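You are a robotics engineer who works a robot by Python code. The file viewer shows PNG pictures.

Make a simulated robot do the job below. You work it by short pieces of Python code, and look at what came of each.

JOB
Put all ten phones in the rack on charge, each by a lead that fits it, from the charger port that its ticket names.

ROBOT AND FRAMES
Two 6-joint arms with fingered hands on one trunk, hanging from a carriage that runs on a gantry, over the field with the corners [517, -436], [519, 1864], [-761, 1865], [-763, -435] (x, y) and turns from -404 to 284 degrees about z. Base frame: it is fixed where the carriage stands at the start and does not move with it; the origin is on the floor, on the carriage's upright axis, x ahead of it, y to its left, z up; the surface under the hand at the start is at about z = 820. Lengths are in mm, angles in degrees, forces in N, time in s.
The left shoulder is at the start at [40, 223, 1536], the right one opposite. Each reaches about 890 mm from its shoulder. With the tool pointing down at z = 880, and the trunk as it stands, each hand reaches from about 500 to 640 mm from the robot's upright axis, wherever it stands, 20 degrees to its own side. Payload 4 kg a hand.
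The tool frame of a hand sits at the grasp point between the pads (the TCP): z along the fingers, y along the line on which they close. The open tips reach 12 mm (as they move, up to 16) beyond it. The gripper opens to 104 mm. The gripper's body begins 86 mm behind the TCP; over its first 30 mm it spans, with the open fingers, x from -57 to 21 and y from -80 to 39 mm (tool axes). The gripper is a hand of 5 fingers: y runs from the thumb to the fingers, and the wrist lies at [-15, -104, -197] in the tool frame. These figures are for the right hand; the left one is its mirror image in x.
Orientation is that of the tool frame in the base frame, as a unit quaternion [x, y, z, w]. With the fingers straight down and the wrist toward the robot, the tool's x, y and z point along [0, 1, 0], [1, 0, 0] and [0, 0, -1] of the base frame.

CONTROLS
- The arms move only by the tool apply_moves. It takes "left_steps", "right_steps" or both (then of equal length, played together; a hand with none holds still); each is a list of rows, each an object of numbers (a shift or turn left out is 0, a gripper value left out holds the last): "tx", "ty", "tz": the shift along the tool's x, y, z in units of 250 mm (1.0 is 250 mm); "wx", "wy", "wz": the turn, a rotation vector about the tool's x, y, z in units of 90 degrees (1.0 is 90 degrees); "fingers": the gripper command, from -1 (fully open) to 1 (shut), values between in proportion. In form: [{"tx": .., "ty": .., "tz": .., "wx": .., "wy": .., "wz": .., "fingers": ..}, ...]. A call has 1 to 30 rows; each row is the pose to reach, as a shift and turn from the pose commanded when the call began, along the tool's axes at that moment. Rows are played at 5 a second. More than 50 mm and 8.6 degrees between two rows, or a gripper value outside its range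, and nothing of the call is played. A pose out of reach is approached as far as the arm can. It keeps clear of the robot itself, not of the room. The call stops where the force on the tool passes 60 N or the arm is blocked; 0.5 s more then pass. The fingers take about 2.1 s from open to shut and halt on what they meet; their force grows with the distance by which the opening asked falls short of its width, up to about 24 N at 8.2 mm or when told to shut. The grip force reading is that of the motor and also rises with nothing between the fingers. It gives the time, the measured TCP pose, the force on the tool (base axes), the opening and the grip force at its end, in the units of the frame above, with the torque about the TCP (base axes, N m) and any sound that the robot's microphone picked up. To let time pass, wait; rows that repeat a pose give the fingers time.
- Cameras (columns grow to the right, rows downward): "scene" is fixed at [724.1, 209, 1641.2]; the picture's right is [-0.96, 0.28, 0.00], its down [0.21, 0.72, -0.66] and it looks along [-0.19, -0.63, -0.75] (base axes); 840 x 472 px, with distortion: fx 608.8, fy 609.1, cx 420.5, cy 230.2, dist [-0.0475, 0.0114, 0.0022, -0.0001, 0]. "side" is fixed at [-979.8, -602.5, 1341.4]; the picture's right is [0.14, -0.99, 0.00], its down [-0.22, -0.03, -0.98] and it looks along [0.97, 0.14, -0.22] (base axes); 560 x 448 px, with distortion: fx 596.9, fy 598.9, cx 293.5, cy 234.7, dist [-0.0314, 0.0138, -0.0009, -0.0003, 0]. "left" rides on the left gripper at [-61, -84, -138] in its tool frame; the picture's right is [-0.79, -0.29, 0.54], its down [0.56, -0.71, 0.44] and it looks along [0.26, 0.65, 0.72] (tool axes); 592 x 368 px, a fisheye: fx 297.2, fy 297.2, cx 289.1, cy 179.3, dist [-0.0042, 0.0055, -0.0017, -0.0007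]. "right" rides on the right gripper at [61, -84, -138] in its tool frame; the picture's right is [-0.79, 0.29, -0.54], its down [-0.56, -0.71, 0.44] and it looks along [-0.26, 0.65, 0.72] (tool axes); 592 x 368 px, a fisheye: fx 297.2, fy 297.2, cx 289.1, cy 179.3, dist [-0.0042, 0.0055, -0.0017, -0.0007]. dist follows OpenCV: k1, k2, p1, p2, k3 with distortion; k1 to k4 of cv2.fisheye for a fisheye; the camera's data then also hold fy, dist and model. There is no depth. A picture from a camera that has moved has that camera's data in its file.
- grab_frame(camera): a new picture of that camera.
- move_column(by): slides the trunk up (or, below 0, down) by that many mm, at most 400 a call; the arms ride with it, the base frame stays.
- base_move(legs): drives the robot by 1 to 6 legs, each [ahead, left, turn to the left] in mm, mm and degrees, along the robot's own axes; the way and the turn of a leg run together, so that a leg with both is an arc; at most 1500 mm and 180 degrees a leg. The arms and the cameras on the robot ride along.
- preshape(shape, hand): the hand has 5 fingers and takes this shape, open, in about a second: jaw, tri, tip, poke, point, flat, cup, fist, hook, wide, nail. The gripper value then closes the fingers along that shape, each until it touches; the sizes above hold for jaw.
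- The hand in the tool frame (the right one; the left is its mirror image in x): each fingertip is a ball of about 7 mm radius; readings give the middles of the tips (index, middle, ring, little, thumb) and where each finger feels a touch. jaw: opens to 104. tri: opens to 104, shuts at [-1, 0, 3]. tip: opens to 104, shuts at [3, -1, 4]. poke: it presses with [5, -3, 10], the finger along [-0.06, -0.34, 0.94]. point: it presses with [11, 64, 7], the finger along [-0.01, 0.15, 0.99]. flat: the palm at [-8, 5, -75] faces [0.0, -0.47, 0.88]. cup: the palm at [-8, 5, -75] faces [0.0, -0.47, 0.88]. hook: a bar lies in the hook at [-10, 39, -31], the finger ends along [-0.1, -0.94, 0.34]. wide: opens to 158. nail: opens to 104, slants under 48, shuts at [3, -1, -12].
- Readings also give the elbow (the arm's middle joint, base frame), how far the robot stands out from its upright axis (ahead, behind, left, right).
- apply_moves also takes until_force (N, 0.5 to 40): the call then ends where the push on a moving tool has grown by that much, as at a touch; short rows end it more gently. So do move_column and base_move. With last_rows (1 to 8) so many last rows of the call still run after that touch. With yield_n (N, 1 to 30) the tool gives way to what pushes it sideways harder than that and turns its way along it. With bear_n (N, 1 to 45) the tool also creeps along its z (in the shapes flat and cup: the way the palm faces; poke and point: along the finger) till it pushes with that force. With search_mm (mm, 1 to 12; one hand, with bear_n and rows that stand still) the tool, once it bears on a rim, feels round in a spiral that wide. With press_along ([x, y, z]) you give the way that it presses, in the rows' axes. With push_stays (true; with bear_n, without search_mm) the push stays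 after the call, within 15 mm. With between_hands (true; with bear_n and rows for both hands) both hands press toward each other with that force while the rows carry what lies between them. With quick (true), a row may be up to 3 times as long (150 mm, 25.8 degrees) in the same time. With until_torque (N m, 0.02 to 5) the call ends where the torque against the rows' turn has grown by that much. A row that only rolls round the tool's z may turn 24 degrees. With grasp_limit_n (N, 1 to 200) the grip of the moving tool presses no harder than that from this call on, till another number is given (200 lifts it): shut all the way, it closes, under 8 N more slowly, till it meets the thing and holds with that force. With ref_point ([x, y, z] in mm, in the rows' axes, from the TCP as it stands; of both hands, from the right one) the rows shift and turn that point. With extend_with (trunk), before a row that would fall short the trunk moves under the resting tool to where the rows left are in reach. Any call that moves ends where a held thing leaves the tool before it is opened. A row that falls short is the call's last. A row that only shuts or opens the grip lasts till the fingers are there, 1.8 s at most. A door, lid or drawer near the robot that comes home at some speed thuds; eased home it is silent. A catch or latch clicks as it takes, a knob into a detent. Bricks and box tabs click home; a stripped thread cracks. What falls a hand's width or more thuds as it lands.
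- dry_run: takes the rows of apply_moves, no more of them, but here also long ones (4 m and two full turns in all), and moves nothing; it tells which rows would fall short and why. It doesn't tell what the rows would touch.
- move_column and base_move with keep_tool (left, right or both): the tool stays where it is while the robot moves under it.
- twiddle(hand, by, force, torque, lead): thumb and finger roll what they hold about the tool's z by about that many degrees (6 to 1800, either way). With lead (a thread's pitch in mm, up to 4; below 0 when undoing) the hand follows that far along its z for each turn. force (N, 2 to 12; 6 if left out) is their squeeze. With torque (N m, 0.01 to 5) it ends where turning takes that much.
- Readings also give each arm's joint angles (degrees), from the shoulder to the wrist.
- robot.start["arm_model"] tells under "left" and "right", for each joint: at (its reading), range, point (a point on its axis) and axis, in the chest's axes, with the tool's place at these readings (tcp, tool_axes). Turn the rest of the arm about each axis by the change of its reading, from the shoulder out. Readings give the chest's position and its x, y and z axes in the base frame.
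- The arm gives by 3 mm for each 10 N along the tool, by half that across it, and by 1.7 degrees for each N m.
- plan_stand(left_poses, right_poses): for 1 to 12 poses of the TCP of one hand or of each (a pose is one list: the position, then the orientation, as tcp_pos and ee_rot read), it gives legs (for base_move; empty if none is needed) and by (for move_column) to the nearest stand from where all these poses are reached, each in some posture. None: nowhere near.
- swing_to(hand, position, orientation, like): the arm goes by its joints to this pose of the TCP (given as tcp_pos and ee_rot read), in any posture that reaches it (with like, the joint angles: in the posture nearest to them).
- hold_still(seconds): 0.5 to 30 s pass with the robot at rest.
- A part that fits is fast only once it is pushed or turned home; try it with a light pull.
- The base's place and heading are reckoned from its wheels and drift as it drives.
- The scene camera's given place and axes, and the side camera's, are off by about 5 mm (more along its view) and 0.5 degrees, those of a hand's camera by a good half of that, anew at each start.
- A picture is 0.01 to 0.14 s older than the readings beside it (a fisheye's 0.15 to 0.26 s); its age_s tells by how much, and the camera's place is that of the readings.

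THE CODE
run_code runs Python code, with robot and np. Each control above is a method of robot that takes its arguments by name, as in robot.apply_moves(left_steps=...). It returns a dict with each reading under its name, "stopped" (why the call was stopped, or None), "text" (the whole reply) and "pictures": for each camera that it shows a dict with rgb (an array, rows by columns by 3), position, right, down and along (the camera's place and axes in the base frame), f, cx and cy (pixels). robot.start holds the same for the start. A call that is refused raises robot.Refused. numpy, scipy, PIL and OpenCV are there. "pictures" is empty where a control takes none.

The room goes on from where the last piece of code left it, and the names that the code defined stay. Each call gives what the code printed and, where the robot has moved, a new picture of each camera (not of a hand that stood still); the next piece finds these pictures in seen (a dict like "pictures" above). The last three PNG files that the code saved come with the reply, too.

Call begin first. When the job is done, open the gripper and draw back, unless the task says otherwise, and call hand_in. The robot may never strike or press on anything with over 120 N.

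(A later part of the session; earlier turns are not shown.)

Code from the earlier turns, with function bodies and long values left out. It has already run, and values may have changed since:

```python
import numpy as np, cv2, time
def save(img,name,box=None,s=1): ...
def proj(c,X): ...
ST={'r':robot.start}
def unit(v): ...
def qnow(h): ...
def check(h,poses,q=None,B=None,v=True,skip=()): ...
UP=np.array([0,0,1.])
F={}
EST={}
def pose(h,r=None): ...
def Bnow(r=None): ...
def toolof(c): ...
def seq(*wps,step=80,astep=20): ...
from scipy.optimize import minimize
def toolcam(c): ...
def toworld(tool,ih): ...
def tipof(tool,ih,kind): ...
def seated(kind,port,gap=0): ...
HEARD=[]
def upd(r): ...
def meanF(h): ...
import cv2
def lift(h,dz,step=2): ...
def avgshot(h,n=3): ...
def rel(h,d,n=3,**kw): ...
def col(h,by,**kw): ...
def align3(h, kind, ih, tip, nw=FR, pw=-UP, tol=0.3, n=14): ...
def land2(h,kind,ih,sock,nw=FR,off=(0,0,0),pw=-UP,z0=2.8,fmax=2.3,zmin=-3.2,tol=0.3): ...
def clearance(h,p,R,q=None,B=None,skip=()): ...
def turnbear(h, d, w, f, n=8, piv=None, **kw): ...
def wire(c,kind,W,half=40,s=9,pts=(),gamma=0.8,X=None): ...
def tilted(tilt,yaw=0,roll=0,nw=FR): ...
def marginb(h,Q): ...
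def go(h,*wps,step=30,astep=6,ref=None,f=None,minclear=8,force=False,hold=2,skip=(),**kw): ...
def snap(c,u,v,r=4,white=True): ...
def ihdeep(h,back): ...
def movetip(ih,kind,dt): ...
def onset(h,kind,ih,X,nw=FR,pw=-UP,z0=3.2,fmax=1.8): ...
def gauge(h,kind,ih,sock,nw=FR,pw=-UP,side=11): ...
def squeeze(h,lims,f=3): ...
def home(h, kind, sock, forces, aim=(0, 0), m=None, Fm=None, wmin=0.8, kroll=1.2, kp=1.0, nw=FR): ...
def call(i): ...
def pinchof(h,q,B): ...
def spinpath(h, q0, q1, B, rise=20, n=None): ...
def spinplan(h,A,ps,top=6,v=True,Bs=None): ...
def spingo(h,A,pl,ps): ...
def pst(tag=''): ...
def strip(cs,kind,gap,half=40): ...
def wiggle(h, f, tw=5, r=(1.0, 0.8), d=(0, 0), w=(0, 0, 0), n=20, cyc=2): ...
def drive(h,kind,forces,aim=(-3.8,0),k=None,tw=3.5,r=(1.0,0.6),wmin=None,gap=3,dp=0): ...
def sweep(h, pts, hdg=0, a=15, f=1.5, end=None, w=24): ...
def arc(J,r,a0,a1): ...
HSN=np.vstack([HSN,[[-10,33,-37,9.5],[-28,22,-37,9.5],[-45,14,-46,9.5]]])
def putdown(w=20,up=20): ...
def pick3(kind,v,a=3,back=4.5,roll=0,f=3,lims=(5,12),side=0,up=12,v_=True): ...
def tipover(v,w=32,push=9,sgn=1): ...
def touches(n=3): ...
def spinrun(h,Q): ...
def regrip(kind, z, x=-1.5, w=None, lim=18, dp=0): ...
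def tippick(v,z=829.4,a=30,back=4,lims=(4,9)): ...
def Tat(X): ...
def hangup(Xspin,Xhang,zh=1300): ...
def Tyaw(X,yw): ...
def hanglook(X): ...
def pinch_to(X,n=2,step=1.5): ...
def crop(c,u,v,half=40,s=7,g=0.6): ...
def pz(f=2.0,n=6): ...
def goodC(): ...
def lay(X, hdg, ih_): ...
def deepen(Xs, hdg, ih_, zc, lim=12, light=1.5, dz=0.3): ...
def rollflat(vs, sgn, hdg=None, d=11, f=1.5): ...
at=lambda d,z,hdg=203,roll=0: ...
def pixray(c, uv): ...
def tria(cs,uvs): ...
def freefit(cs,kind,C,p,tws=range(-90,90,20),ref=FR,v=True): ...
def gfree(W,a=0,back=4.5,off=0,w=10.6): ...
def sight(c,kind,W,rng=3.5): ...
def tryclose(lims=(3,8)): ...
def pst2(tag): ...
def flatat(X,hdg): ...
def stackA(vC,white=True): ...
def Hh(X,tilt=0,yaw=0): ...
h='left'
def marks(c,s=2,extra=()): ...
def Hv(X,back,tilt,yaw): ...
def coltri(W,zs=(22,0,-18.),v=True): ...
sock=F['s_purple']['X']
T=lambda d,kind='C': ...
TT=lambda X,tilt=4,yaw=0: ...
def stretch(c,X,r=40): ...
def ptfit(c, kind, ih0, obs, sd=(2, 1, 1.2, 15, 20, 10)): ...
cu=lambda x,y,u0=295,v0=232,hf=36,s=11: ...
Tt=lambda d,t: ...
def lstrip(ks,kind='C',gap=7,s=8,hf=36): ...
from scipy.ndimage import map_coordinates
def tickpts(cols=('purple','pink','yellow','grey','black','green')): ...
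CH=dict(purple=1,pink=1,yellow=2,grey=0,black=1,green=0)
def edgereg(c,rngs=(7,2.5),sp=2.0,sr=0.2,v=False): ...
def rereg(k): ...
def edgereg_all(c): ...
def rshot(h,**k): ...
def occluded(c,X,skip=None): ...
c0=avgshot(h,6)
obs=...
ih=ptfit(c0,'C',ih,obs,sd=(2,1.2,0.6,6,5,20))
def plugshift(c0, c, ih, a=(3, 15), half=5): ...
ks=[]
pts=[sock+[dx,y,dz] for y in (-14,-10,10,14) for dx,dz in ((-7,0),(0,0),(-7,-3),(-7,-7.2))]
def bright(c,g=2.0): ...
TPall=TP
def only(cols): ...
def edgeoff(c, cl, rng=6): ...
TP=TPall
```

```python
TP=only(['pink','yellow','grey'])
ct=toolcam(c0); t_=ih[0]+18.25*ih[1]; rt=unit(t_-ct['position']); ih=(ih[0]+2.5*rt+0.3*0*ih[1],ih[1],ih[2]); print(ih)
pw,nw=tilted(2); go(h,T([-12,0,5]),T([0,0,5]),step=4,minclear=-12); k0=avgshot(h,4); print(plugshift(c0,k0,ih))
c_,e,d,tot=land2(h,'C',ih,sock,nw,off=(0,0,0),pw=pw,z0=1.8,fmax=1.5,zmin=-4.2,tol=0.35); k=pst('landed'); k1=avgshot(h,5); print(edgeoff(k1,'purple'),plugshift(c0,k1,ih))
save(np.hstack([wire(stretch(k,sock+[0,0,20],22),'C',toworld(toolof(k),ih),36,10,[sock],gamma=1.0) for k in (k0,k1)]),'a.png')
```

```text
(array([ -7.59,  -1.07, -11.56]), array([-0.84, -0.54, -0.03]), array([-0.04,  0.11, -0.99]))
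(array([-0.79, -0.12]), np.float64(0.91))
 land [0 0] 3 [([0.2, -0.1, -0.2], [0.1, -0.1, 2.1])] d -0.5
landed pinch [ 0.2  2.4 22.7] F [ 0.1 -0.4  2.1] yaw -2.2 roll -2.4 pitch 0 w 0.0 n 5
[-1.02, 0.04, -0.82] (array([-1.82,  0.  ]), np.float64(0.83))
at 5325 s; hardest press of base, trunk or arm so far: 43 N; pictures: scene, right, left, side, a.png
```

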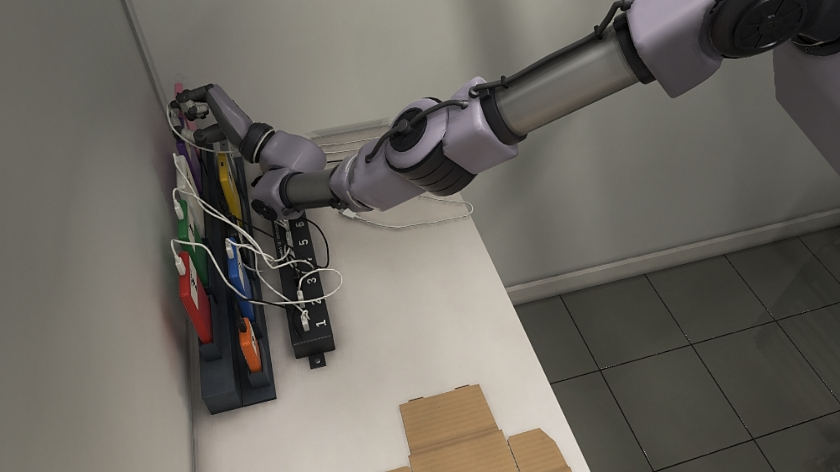

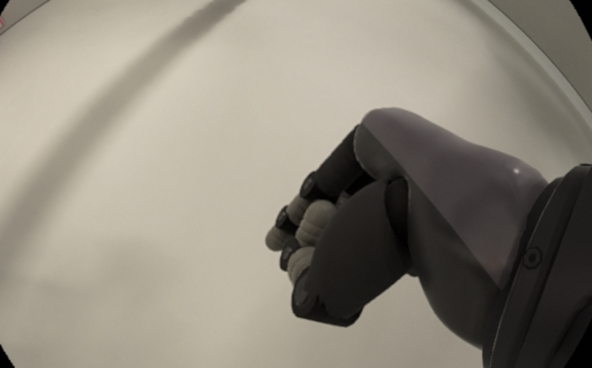

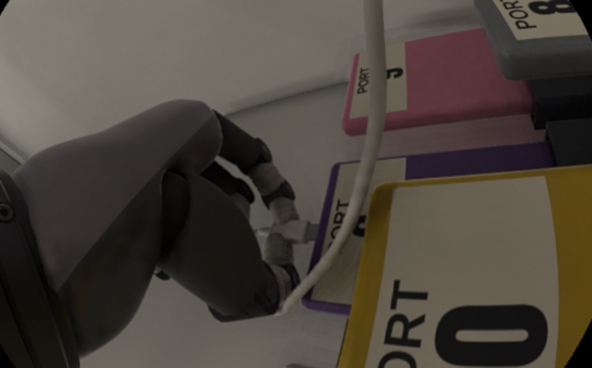

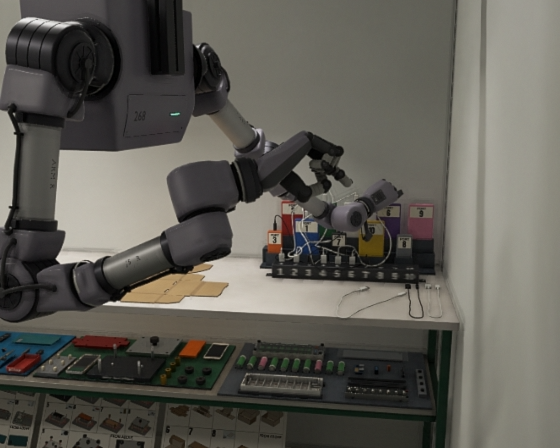

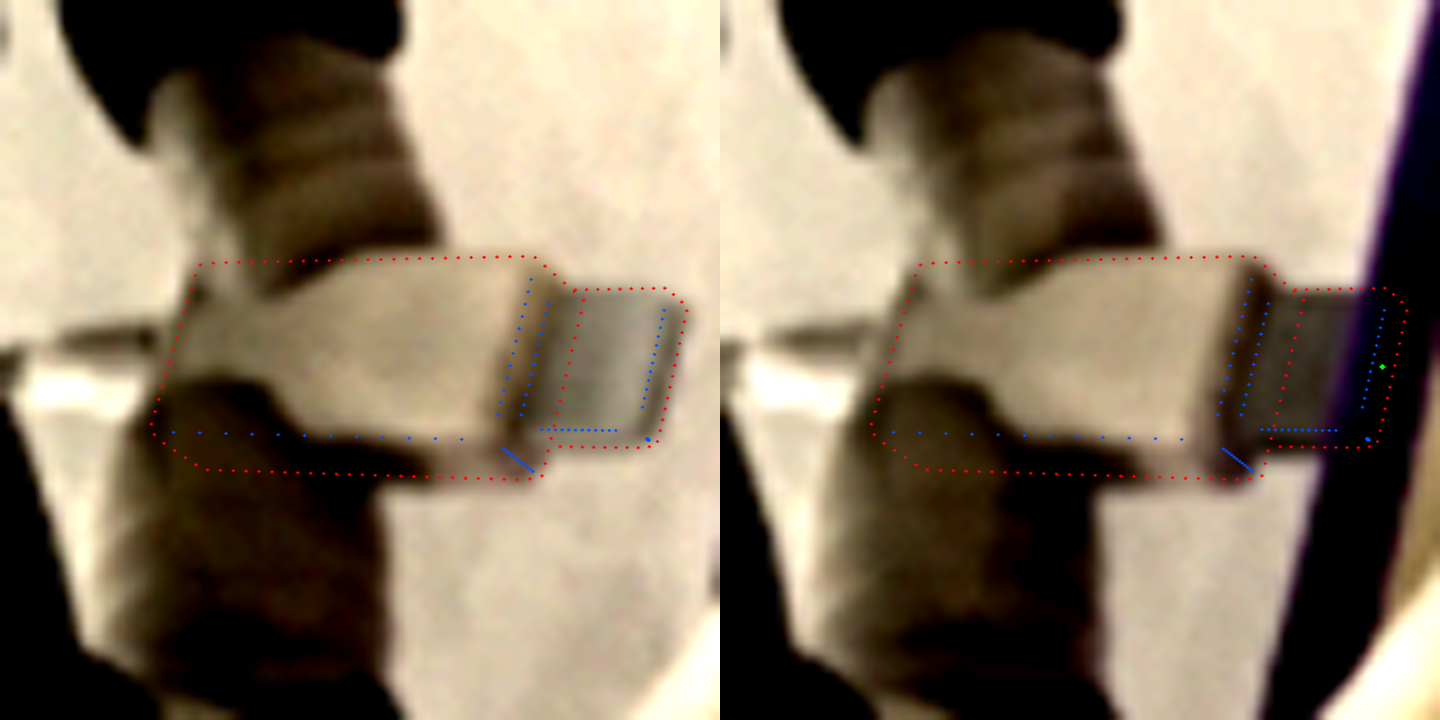

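```python
def probe(off,z0=3.0,fmax=1.3,zmin=-3.0,kind='C',cl=None,ref=None,tol=0.35):
    c,e,es=align3(h,kind,ih,sock+np.array([off[0],off[1],z0]),nw,pw,tol); cr=avgshot(h,2); upd(robot.hold_still(seconds=1.0)); F0=meanF(h); z=e[2]+z0; log=[]; tot=0
    for i in range(9):
        by=-(z-1.2) if i==0 and z>1.9 else -0.7; col(h,by); tot+=by; c=rshot(h,wait=1.0); e=tipof(toolof(c),ih,kind)-sock; Fm=meanF(h)-F0; z=e[2]; log.append((round(float(z),1),round(float(Fm[2]),1)))
        if Fm[2]>fmax or z<zmin: break
    c=avgshot(h,3); ps_=plugshift(cr,c,ih)[0] if kind=='C' else None; print('probe',np.round(off[:2],1),'at',np.round(e,1),log,'d',round(z+0.7*Fm[2],2),'F',np.round(Fm[:2],1),'plug',ps_,'phone',edgeoff(c,cl) if cl else ''); return c,z+0.7*Fm[2],tot
r_=unit(tipof(toolof(k1),ih,'C')-k1['position']); ray=unit([r_[0],r_[1],0]); lat=np.cross(UP,ray); print(ray,lat); col(h,3); ks=[]
for s_ in (-1.2,1.2,-2.4,0):
    c,d,tot=probe(s_*ray+0.1*lat,cl='purple'); ks.append(c); col(h,-tot)
lstrip(ks,s=6)
```

```text
[ 0.92 -0.4   0.  ] [ 0.4   0.92 -0.  ]
probe [-1.1  0.6] at [-0.6  0.4 -0.3] [(0.9, 0.2), (1.0, 0.2), (0.1, 1.0), (-0.3, 2.5)] d 1.4 F [ 0.4 -0.6] plug [-0.74  0.38] phone [-1.21, -0.15, -0.75]
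probe [ 1.1 -0.4] at [ 1.8 -1.1  0.1] [(1.1, 0.6), (0.7, 0.4), (0.1, 1.7)] d 1.24 F [-0.1 -0.1] plug [-1.59 -0.57] phone [-0.67, 0.37, -0.97]
probe [-2.2  1. ] at [-1.7  0.9 -0. ] [(0.5, 0.0), (0.5, 0.3), (-0.0, 1.9)] d 1.3 F [0.3 0.4] plug [-0.98 -0.37] phone [-0.82, 0.39, -0.93]
probe [0.  0.1] at [0.5 0.1 0. ] [(1.5, 0.1), (1.5, -0.0), (0.7, 0.9), (0.0, 1.8)] d 1.29 F [0.1 0. ] plug [-0.66 -0.06] phone [-0.76, 0.23, -0.91]
at 5391 s; hardest press of base, trunk or arm so far: 43 N; pictures: scene, right, side, a.png
```

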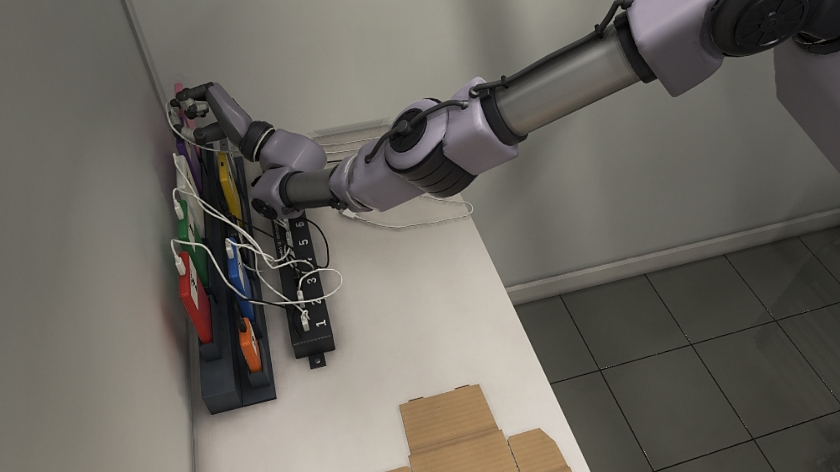

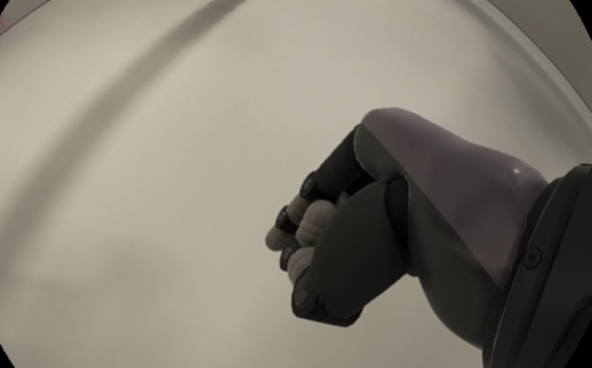

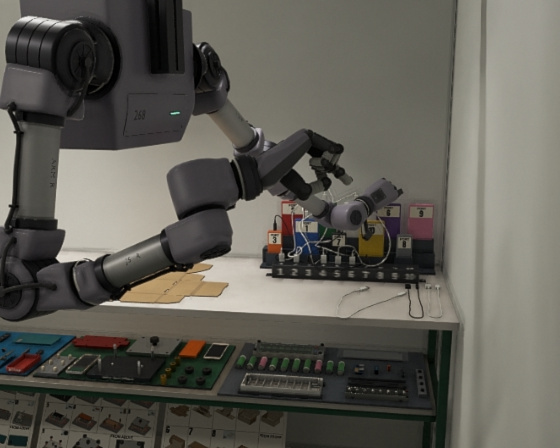

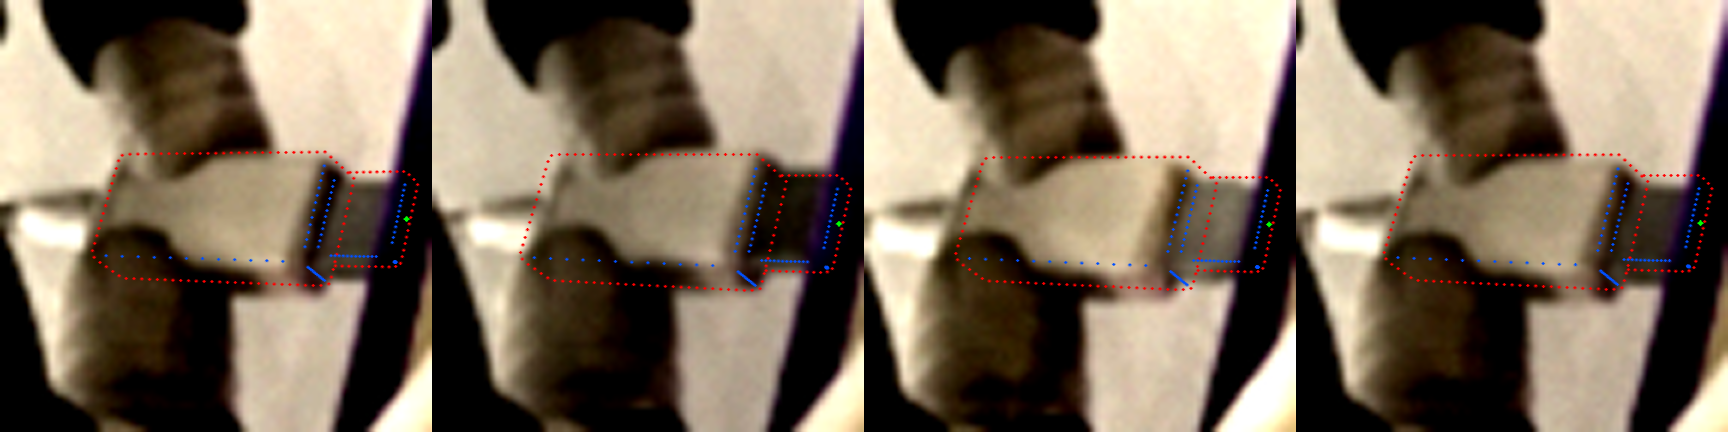

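```python
col(h,2); c1=avgshot(h,8); k=stretch(c1,toworld(toolof(c1),ih)[0],22); print(plugshift(c0,c1,ih))
ct=toolcam(c1); u_=proj(ct,ih[0]); im=wire(k,'C',toworld(toolof(k),ih),30,13,gamma=1.0); save(np.hstack([crop(k,295,232,36,11,1.0),cv2.resize(im,(792,792))]),'a.png')
```

```text
(array([-1.44,  0.54]), np.float64(0.88))
at 5392 s; hardest press of base, trunk or arm so far: 43 N; pictures: scene, side, a.png
```

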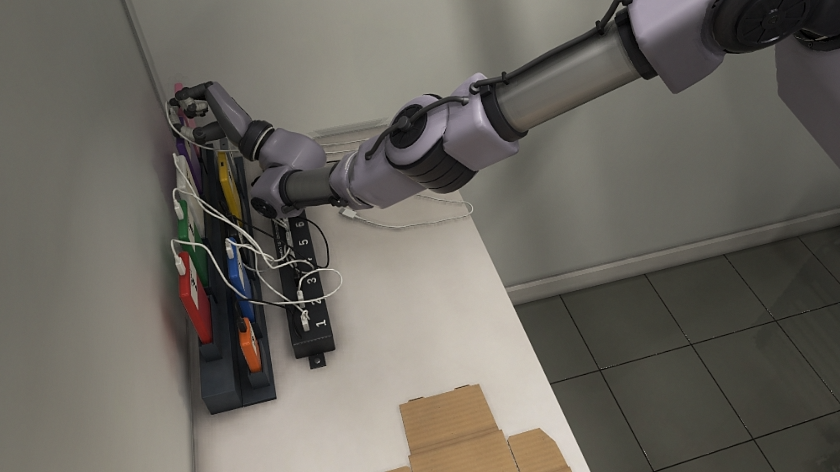

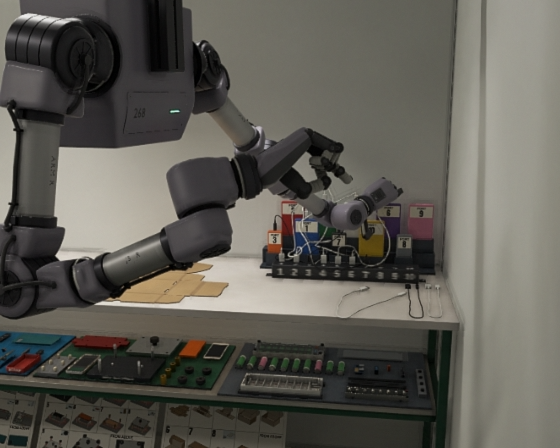

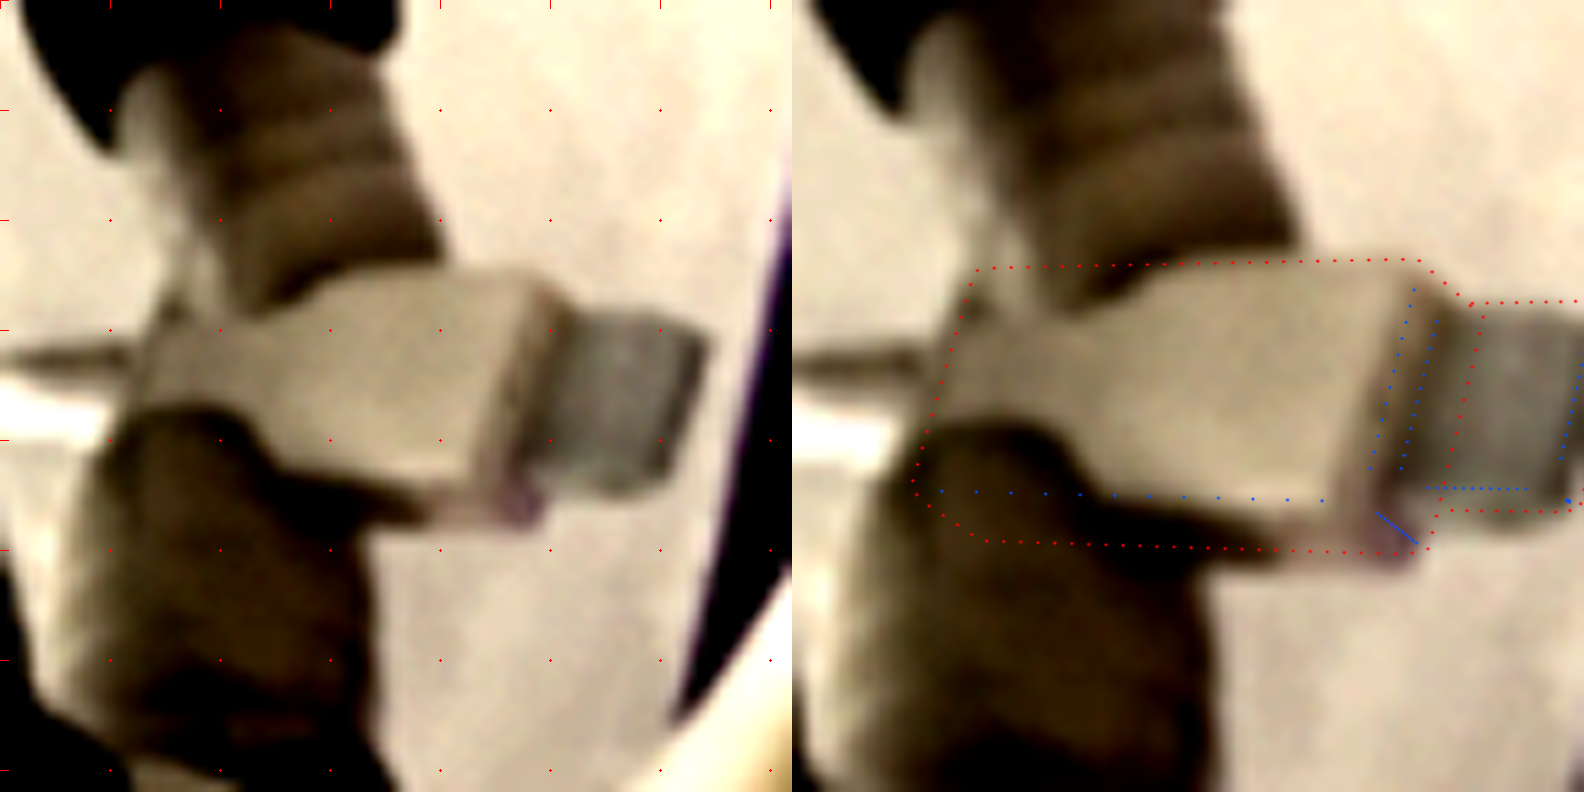

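```python
tip0=ih[0]+18.25*ih[1]; ct=toolcam(c1); rt=unit(tip0-ct['position']); s_=np.cross(ih[2],ih[1]); latt=unit(s_-rt*(rt@s_))
tip1=tip0-0.75*latt-0.3*ih[1]; pn=unit(ih[1]-0.04*s_+0.07*ih[2]); nn=unit(ih[2]-pn*(pn@ih[2])); ih=(tip1-18.25*pn,pn,nn); print(ih)
im0=wire(k,'C',toworld(toolof(k),ih),36,6,gamma=1.0); pw,nw=tilted(2); ks=[]
for s_,l_ in ((0,0),(0.2,-0.8),(0.2,0.7)):
    c,d,tot=probe(s_*ray+l_*lat,cl='purple',tol=0.3); ks.append(c)
    if d<0.4: break
    col(h,-tot)
save(np.hstack([im0]+[wire(stretch(k,sock+[0,0,20],22),'C',seated('C',sock,8)[1:],36,6,[sock],gamma=1.0) for k in ks]),'a.png')
```

```text
(array([ -7.23,  -1.01, -10.06]), array([-0.82, -0.56, -0.1 ]), array([ 0.02,  0.15, -0.99]))
Traceback (most recent call last):
  File "code557", line 5, in <module>
    c,d,tot=probe(s_*ray+l_*lat,cl='purple',tol=0.3); ks.append(c)
            ~~~~~^^^^^^^^^^^^^^^^^^^^^^^^^^^^^^^^^^^
  File "code555", line 2, in probe
    c,e,es=align3(h,kind,ih,sock+np.array([off[0],off[1],z0]),nw,pw,tol); cr=avgshot(h,2); upd(robot.hold_still(seconds=1.0)); F0=meanF(h); z=e[2]+z0; log=[]; tot=0
           ~~~~~~^^^^^^^^^^^^^^^^^^^^^^^^^^^^^^^^^^^^^^^^^^^^^^^^^^^^^^^
  File "code196", line 6, in align3
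    c=rshot(h); go(h,plugtool(h,ih,tip,kind,pw,nw),step=4,minclear=-14); es=[]; bias=[]; cmd=np.zeros(3)
                ~~^^^^^^^^^^^^^^^^^^^^^^^^^^^^^^^^^^^^^^^^^^^^^^^^^^^^^
  File "code295", line 10, in go
    if not force and (o['bad'] or o['clear'][0]<min(minclear,c0-0.5) or o['jump']>45): raise RuntimeError('path refused %s'%o)
                                                                                       ^^^^^^^^^^^^^^^^^^^^^^^^^^^^^^^^^^^^^^^
RuntimeError: path refused {'n': 1, 'bad': (0, 7), 'margin': 0, 'jump': 22, 'clear': (-0.3, 'purple', 10, 0), 'q': array([  24.,   46.,    0.,    2., -129.,  -62.,  122.])}
at 5393 s; hardest press of base, trunk or arm so far: 43 N; pictures: scene, side
```

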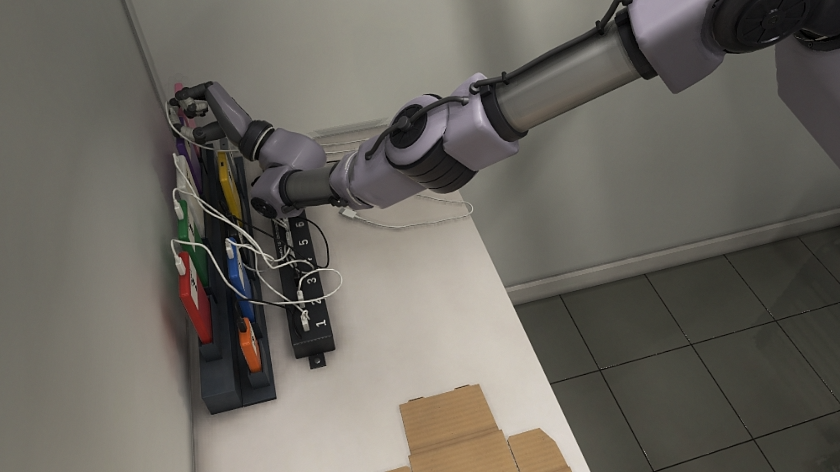

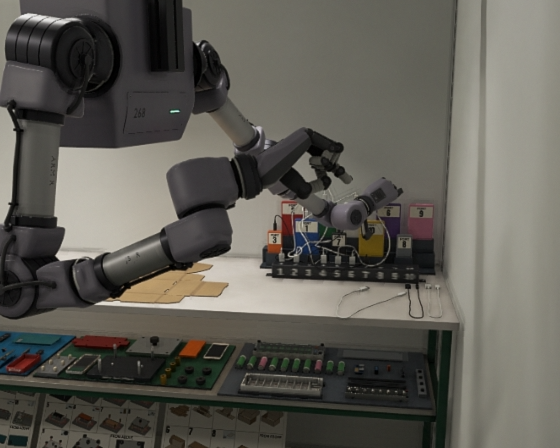

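```python
print(Bnow(),np.round(qnow(h))); lift(h,6,3); upd(robot.move_column(by=float(1345-Bnow()[2]),keep_tool=h)); EST[h]=None; c=rshot(h); print(Bnow(),np.round(qnow(h)),c.get('ne'),np.round(tipof(toolof(c),ih,'C')-sock,1))
print(check(h,seq(pose(h),T([0,0,3]),T([0,0,-7])),v=False)); go(h,T([0,0,5]),step=3,astep=2,minclear=-12); ks=[]
for s_,l_ in ((0,0),(0.2,-0.8),(0.2,0.7)):
    c,d,tot=probe(s_*ray+l_*lat,cl='purple',tol=0.3); ks.append(c)
    if d<0.4: break
    col(h,-tot)
save(np.hstack([im0]+[wire(stretch(k,sock+[0,0,20],22),'C',seated('C',sock,8)[1:],36,6,[sock],gamma=1.0) for k in ks]),'a.png')
```

```text
[  98.71 -117.47 1408.3  -100.07] [  10.   48.    0.   24. -111.  -52.  110.]
[  99.01 -117.17 1345.4  -100.07] [ -5.  55.   0.  46. -87. -51.  93.] 89 [ 0.2  0.3 11.7]
{'n': 3, 'bad': None, 'margin': 33, 'jump': 11, 'clear': (-8.8, 'purple', 10, 2), 'q': array([   3.,   51.,    0.,   35., -101.,  -54.,  101.])}
probe [0. 0.] at [ 0.4 -0.2  1.3] [(1.3, 1.0), (1.3, 1.4)] d 2.26 F [ 0.2 -0.2] plug [-1.28 -0.09] phone [0.82, 0.27, -0.22]
probe [-0.1 -0.8] at [ 0.3 -1.2  0.6] [(1.2, 0.6), (0.6, 1.4)] d 1.61 F [-0.1  0.3] plug [-1.22 -0.32] phone [2.74, 0.36, -0.92]
probe [0.5 0.6] at [0.6 0.8 0.5] [(0.5, 1.7)] d 1.76 F [0.4 0.1] plug [-1.23 -0.12] phone [1.91, 0.38, -0.61]
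at 5452 s; hardest press of base, trunk or arm so far: 43 N; pictures: scene, right, left, side, a.png
```

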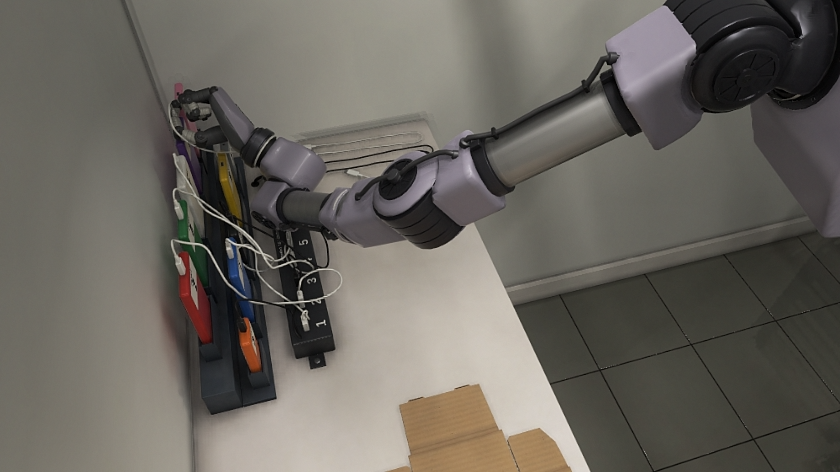

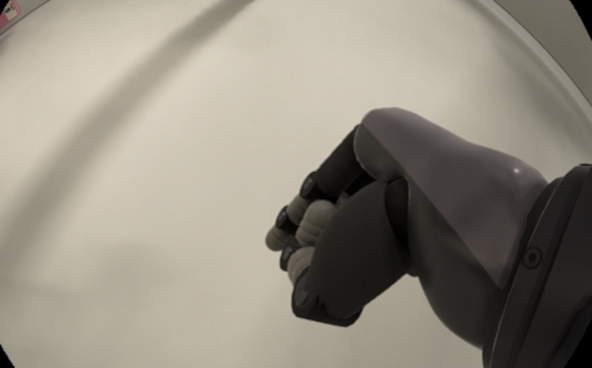

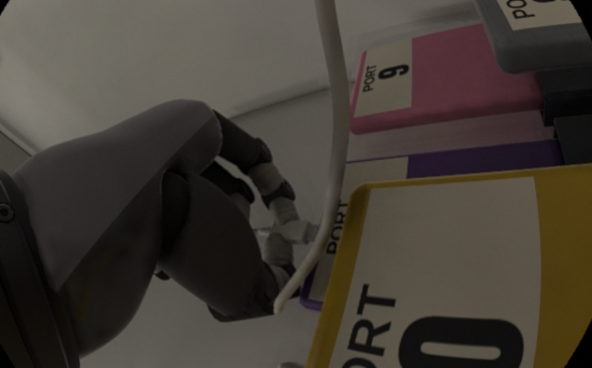

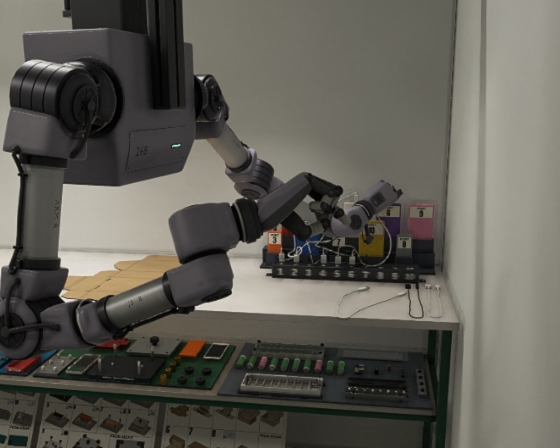

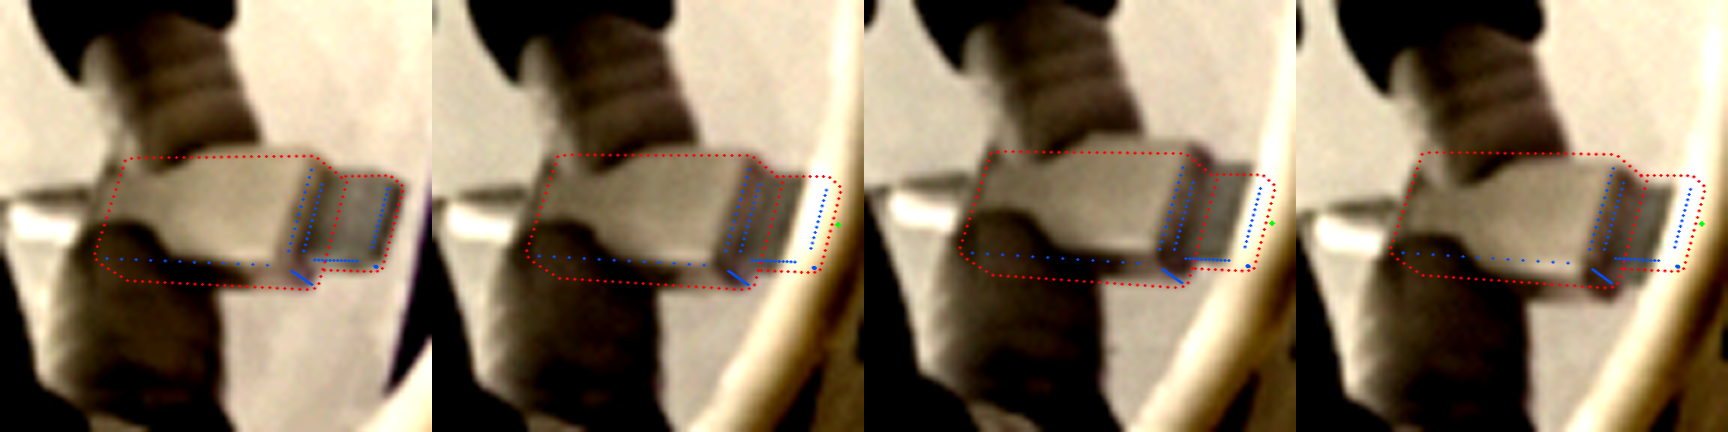

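```python
print(HSN[10],HSN[9]); col(h,5); pw,nw=tilted(3,0,12); print([clearance(h,*T([0,0,z]))[:3] for z in (3,0,-3,-7)])
go(h,T([0,0,7]),step=3,astep=2,minclear=-12); c1=avgshot(h,6); print(plugshift(c0,c1,ih),c1.get('ne')); im0=wire(stretch(c1,toworld(toolof(c1),ih)[0],22),'C',toworld(toolof(c1),ih),36,8,gamma=1.0); ks=[]
c,d,tot=probe(np.array([0.3,0.2,0]),z0=3.8,cl='purple',tol=0.35,zmin=-3.5); ks.append(c)
save(np.hstack([im0]+[wire(stretch(k,sock+[0,0,20],22),'C',seated('C',sock,8)[1:],36,8,[sock],gamma=1.0) for k in ks]),'a.png')
```

```text
[  0. -32. -22.   9.] [  0. -48. -38.  12.]
[(6.1, 'purple', 10), (3.1, 'purple', 10), (0.1, 'purple', 10), (-3.9, 'purple', 10)]
(array([-1.57,  0.8 ]), np.float64(0.85)) 121
probe [0.3 0.2] at [ 0.9 -0.4  0.2] [(1.7, 0.4), (0.8, 0.5), (0.2, 1.9)] d 1.52 F [-0.2  0.1] plug [-1.73 -0.08] phone [2.43, 0.33, -0.82]
at 5465 s; hardest press of base, trunk or arm so far: 43 N; pictures: scene, left, side, a.png
```

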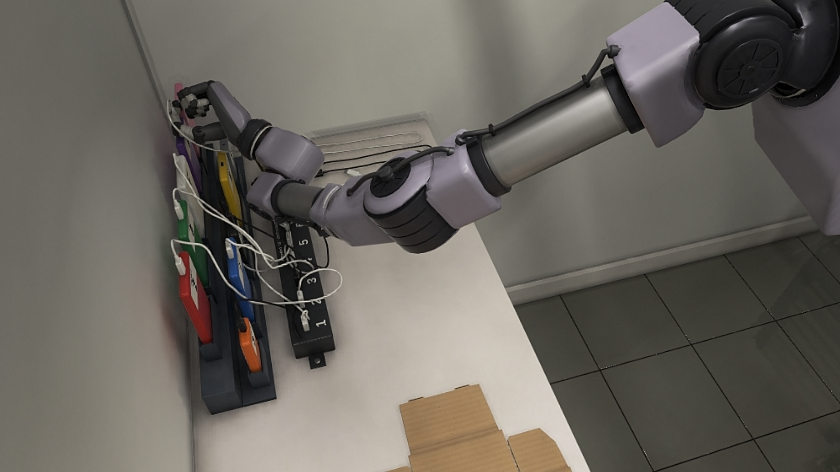

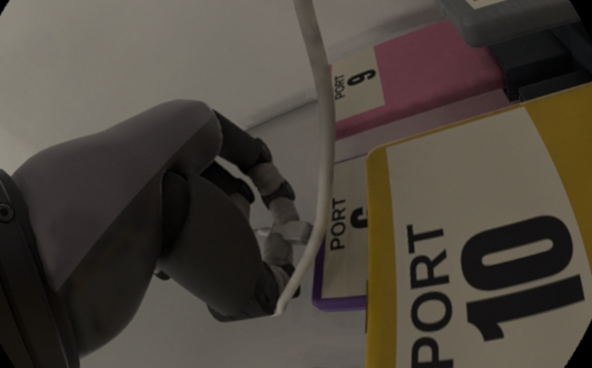

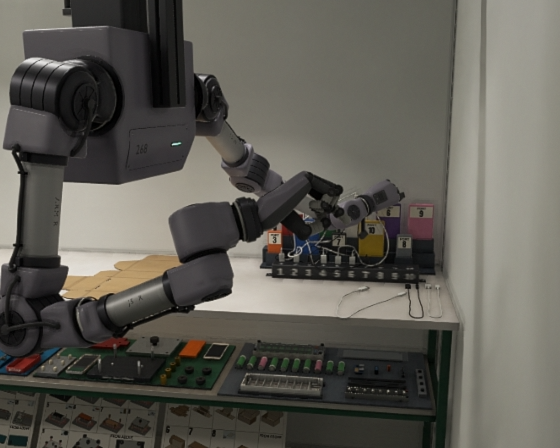

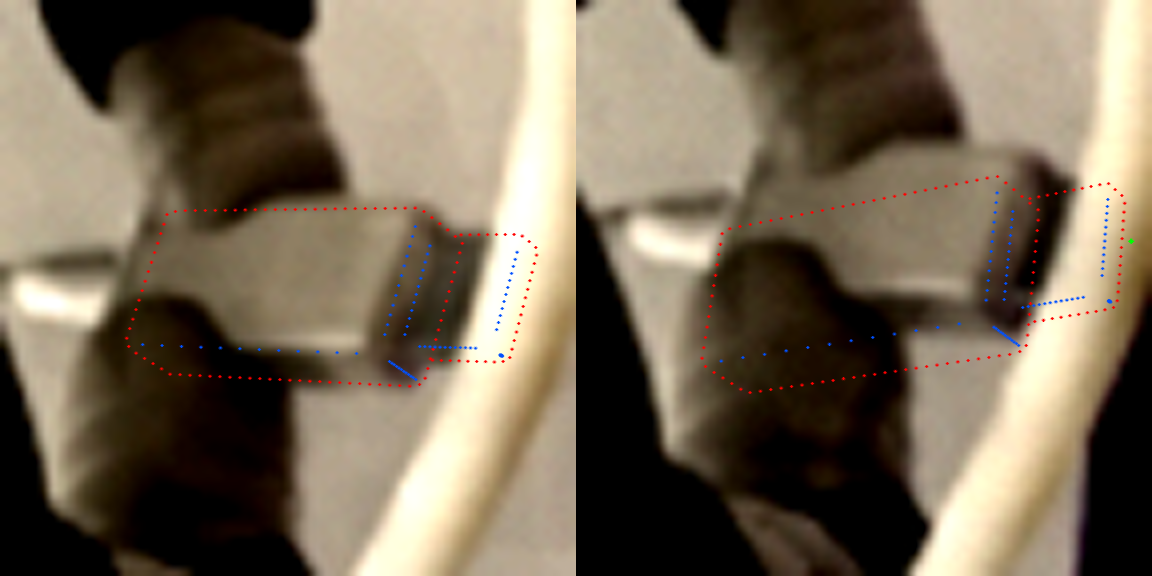

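```python
ks=[pst('start')]
def pinchaxis():
    p,R=pose(h); t_=np.array(ST['r'][h+'_fingertips']); a=unit(R@(t_[4]-t_[0])); return a*np.sign(a[1])
print(pinchaxis())
for d_ in ((-3.5,0.3),(-2.0,0.5)):
    ax=pinchaxis(); ax=unit([0.5*ax[0],ax[1],ax[2]]); turnbear(h,d_,ax*12,2.3,n=12); ks.append(pst('pitch')); print(ST['r'].get(h+'_touch'),edgeoff(ks[-1],'purple'))
save(np.hstack([wire(stretch(k,sock+[0,0,20],24),'C',seated('C',sock,8)[1:],40,7,[sock],gamma=1.0) for k in ks]),'a.png')
```

```text
start pinch [-0.9 -2.  23.4] F [-0.1 -0.5  2. ] yaw -4.3 roll 12.4 pitch -1 w 0.0 n 7
[-0.07  0.97  0.21]
pitch pinch [-4.4 -2.4 22.8] F [ 1.  -0.2  2.7] yaw -3.9 roll 12.9 pitch 10 w 0.0 n 16
[[-6.1, 5.3, -11.1], None, None, None, [0.9, -4.7, -12.7]] [-1.86, -2.54, 0.21]
pitch pinch [-6.3 -2.1 22.9] F [ 1.7 -0.8  2.1] yaw -4.1 roll 13.2 pitch 21 w 0.0 n 11
[[-6.0, 5.4, -11.8], None, None, None, [1.2, -4.2, -12.9]] [-0.79, -2.39, -0.15]
at 5472 s; hardest press of base, trunk or arm so far: 43 N; pictures: scene, left, side, a.png
```

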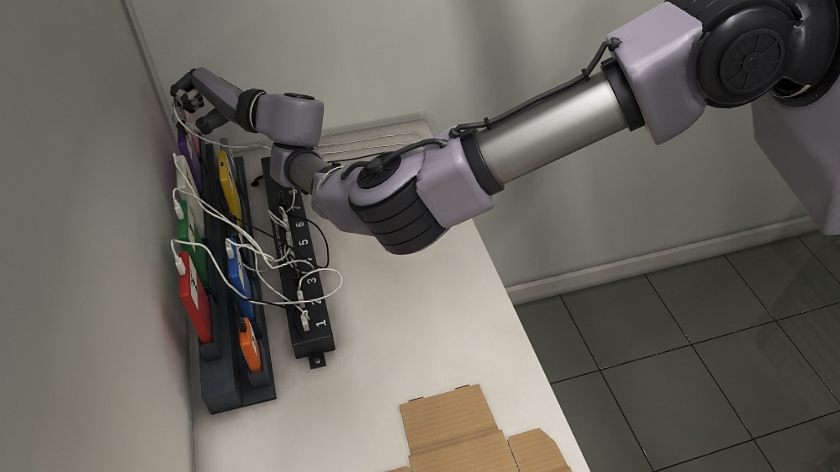

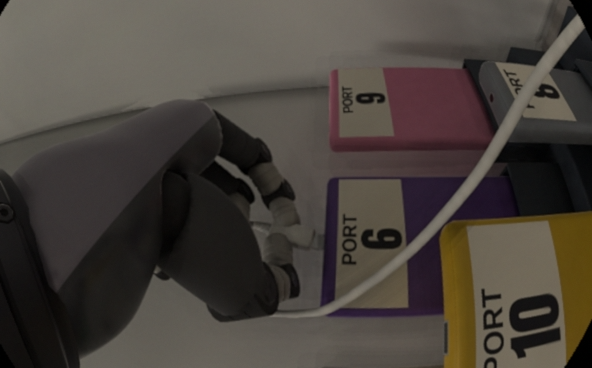

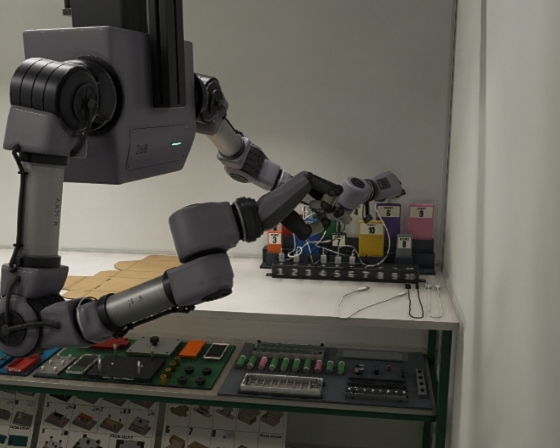

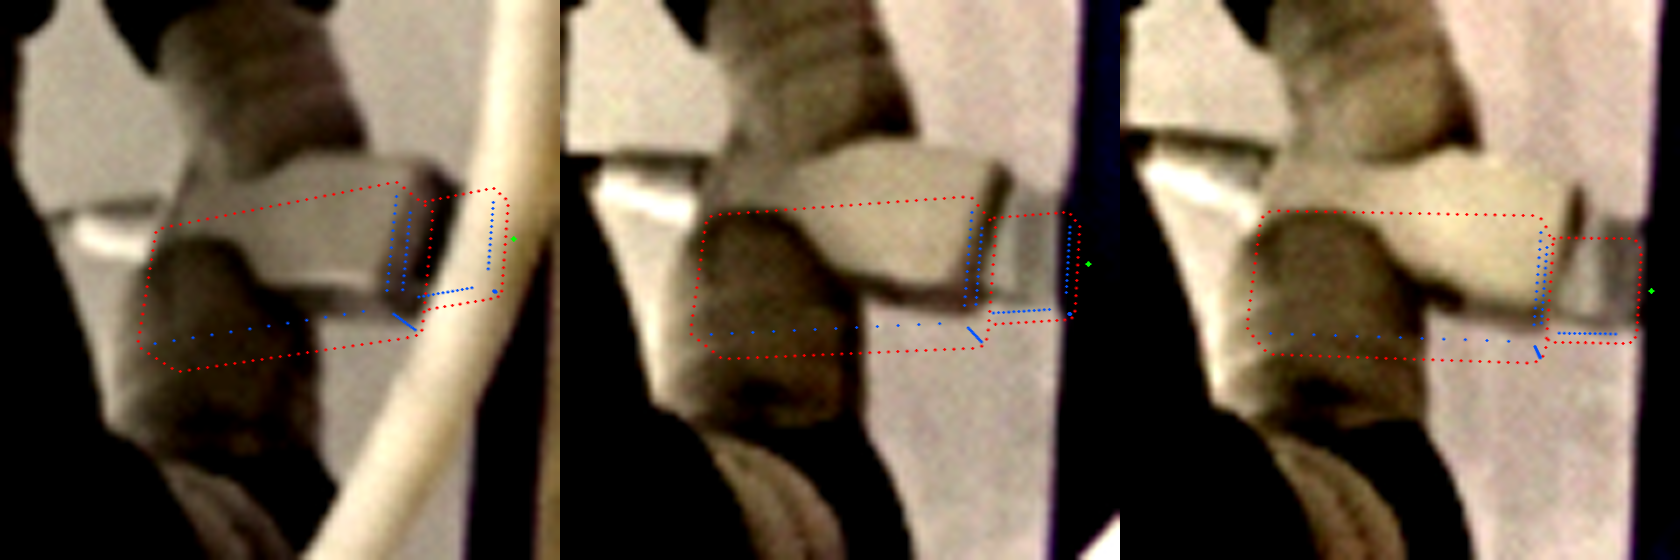

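```python
n0=len(HEARD); ks=[]
def rep(k): print('   ',ST['r'].get(h+'_touch')[::4] if ST['r'].get(h+'_touch') else None,edgeoff(k,'purple')); ks.append(k)
turnbear(h,(2.5,2.5),(-5,2,0),3.0,n=10); k=pst('up1'); rep(k)
wiggle(h,4.0,tw=3,r=(0.7,0.5),d=(1.0,1.8),w=(-3,2,0)); k=pst('4'); rep(k)
def vstrip(ks,gap=8): save(np.hstack([wire(stretch(k,sock+[0,0,14],30),'C',seated('C',sock,gap)[1:],40,7,[sock],gamma=0.9) for k in ks]),'a.png')
vstrip(ks)
```

```text
up1 pinch [-3.8  0.4 22.9] F [ 1.3 -1.1  2.6] yaw -3.5 roll 8.2 pitch 23 w 0.0 n 10
    [[-5.6, 4.7, -11.4], [1.3, -4.6, -12.7]] [-0.65, -2.17, -0.2]
4 pinch [-2.6  1.9 21.8] F [ 1.4 -0.7  4.4] yaw -3.4 roll 5.3 pitch 25 w 0.0 n 9
    [[-6.5, 4.1, -10.4], [1.0, -4.6, -14.3]] [-0.53, -2.03, -0.56]
at 5481 s; hardest press of base, trunk or arm so far: 43 N; pictures: scene, left, side, a.png
```

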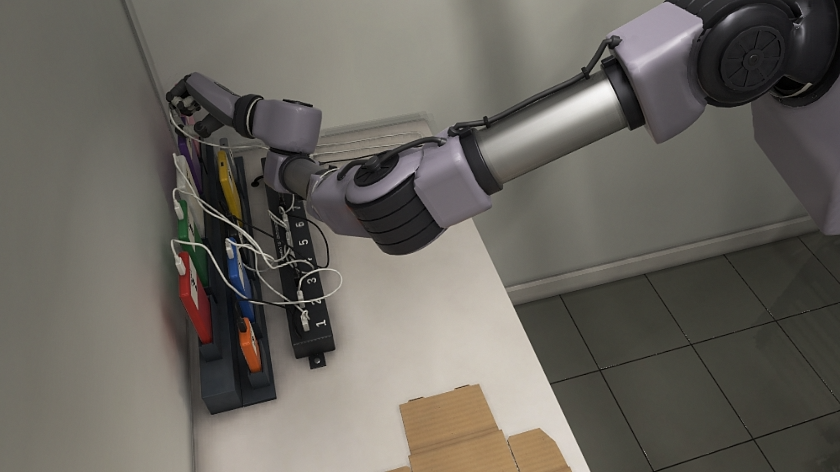

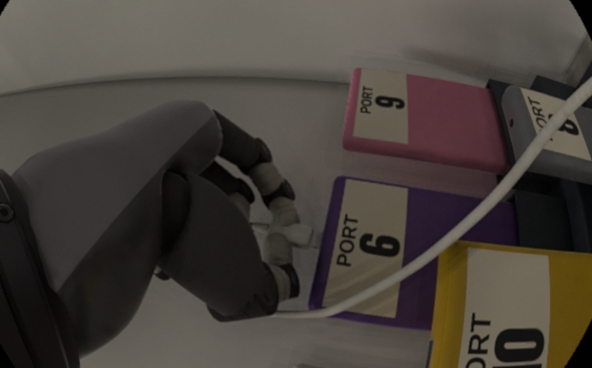

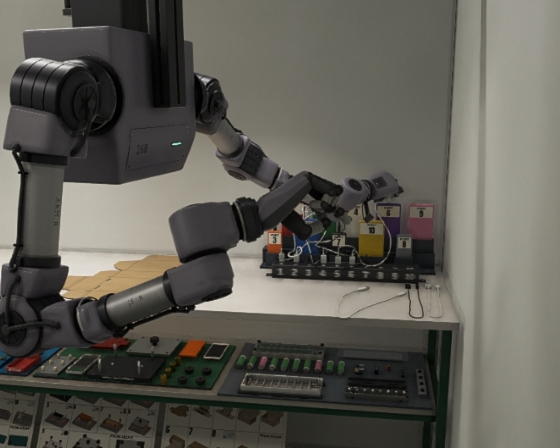

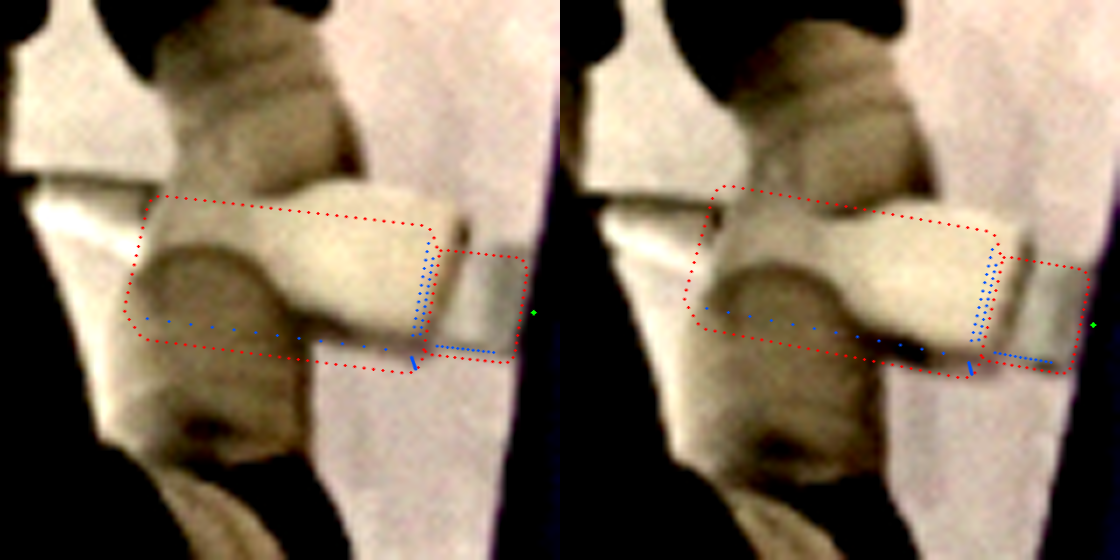

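```python
ks=[]
wiggle(h,5.5,tw=3,r=(0.7,0.5),d=(1.8,-0.3),w=(0,0,0)); k=pst('5.5'); rep(k)
wiggle(h,7.5,tw=3.5,r=(0.8,0.6),d=(np.clip(0.9*(k['Fm'][0]-0.5),-1,1.2),0),w=(np.clip(1.5*(k['Fm'][1]+0.2),-2,2),0,0)); k=pst('7.5'); rep(k)
vstrip(ks,5)
```

```text
5.5 pinch [-0.3  0.4 20.4] F [ 1.2 -0.8  5. ] yaw -0.7 roll 6.9 pitch 25 w 0.0 n 11
    [[-6.0, 4.9, -11.1], [2.5, -4.0, -14.5]] [-0.62, -1.82, -0.78]
7.5 pinch [ 0.2  0.2 19.4] F [ 0.5 -1.8  7. ] yaw 0.5 roll 11.1 pitch 25 w 0.0 n 12
    [[-5.9, 5.1, -11.3], [2.5, -3.8, -14.1]] [-0.68, -1.68, -0.92]
at 5492 s; hardest press of base, trunk or arm so far: 43 N; pictures: scene, left, side, a.png
```

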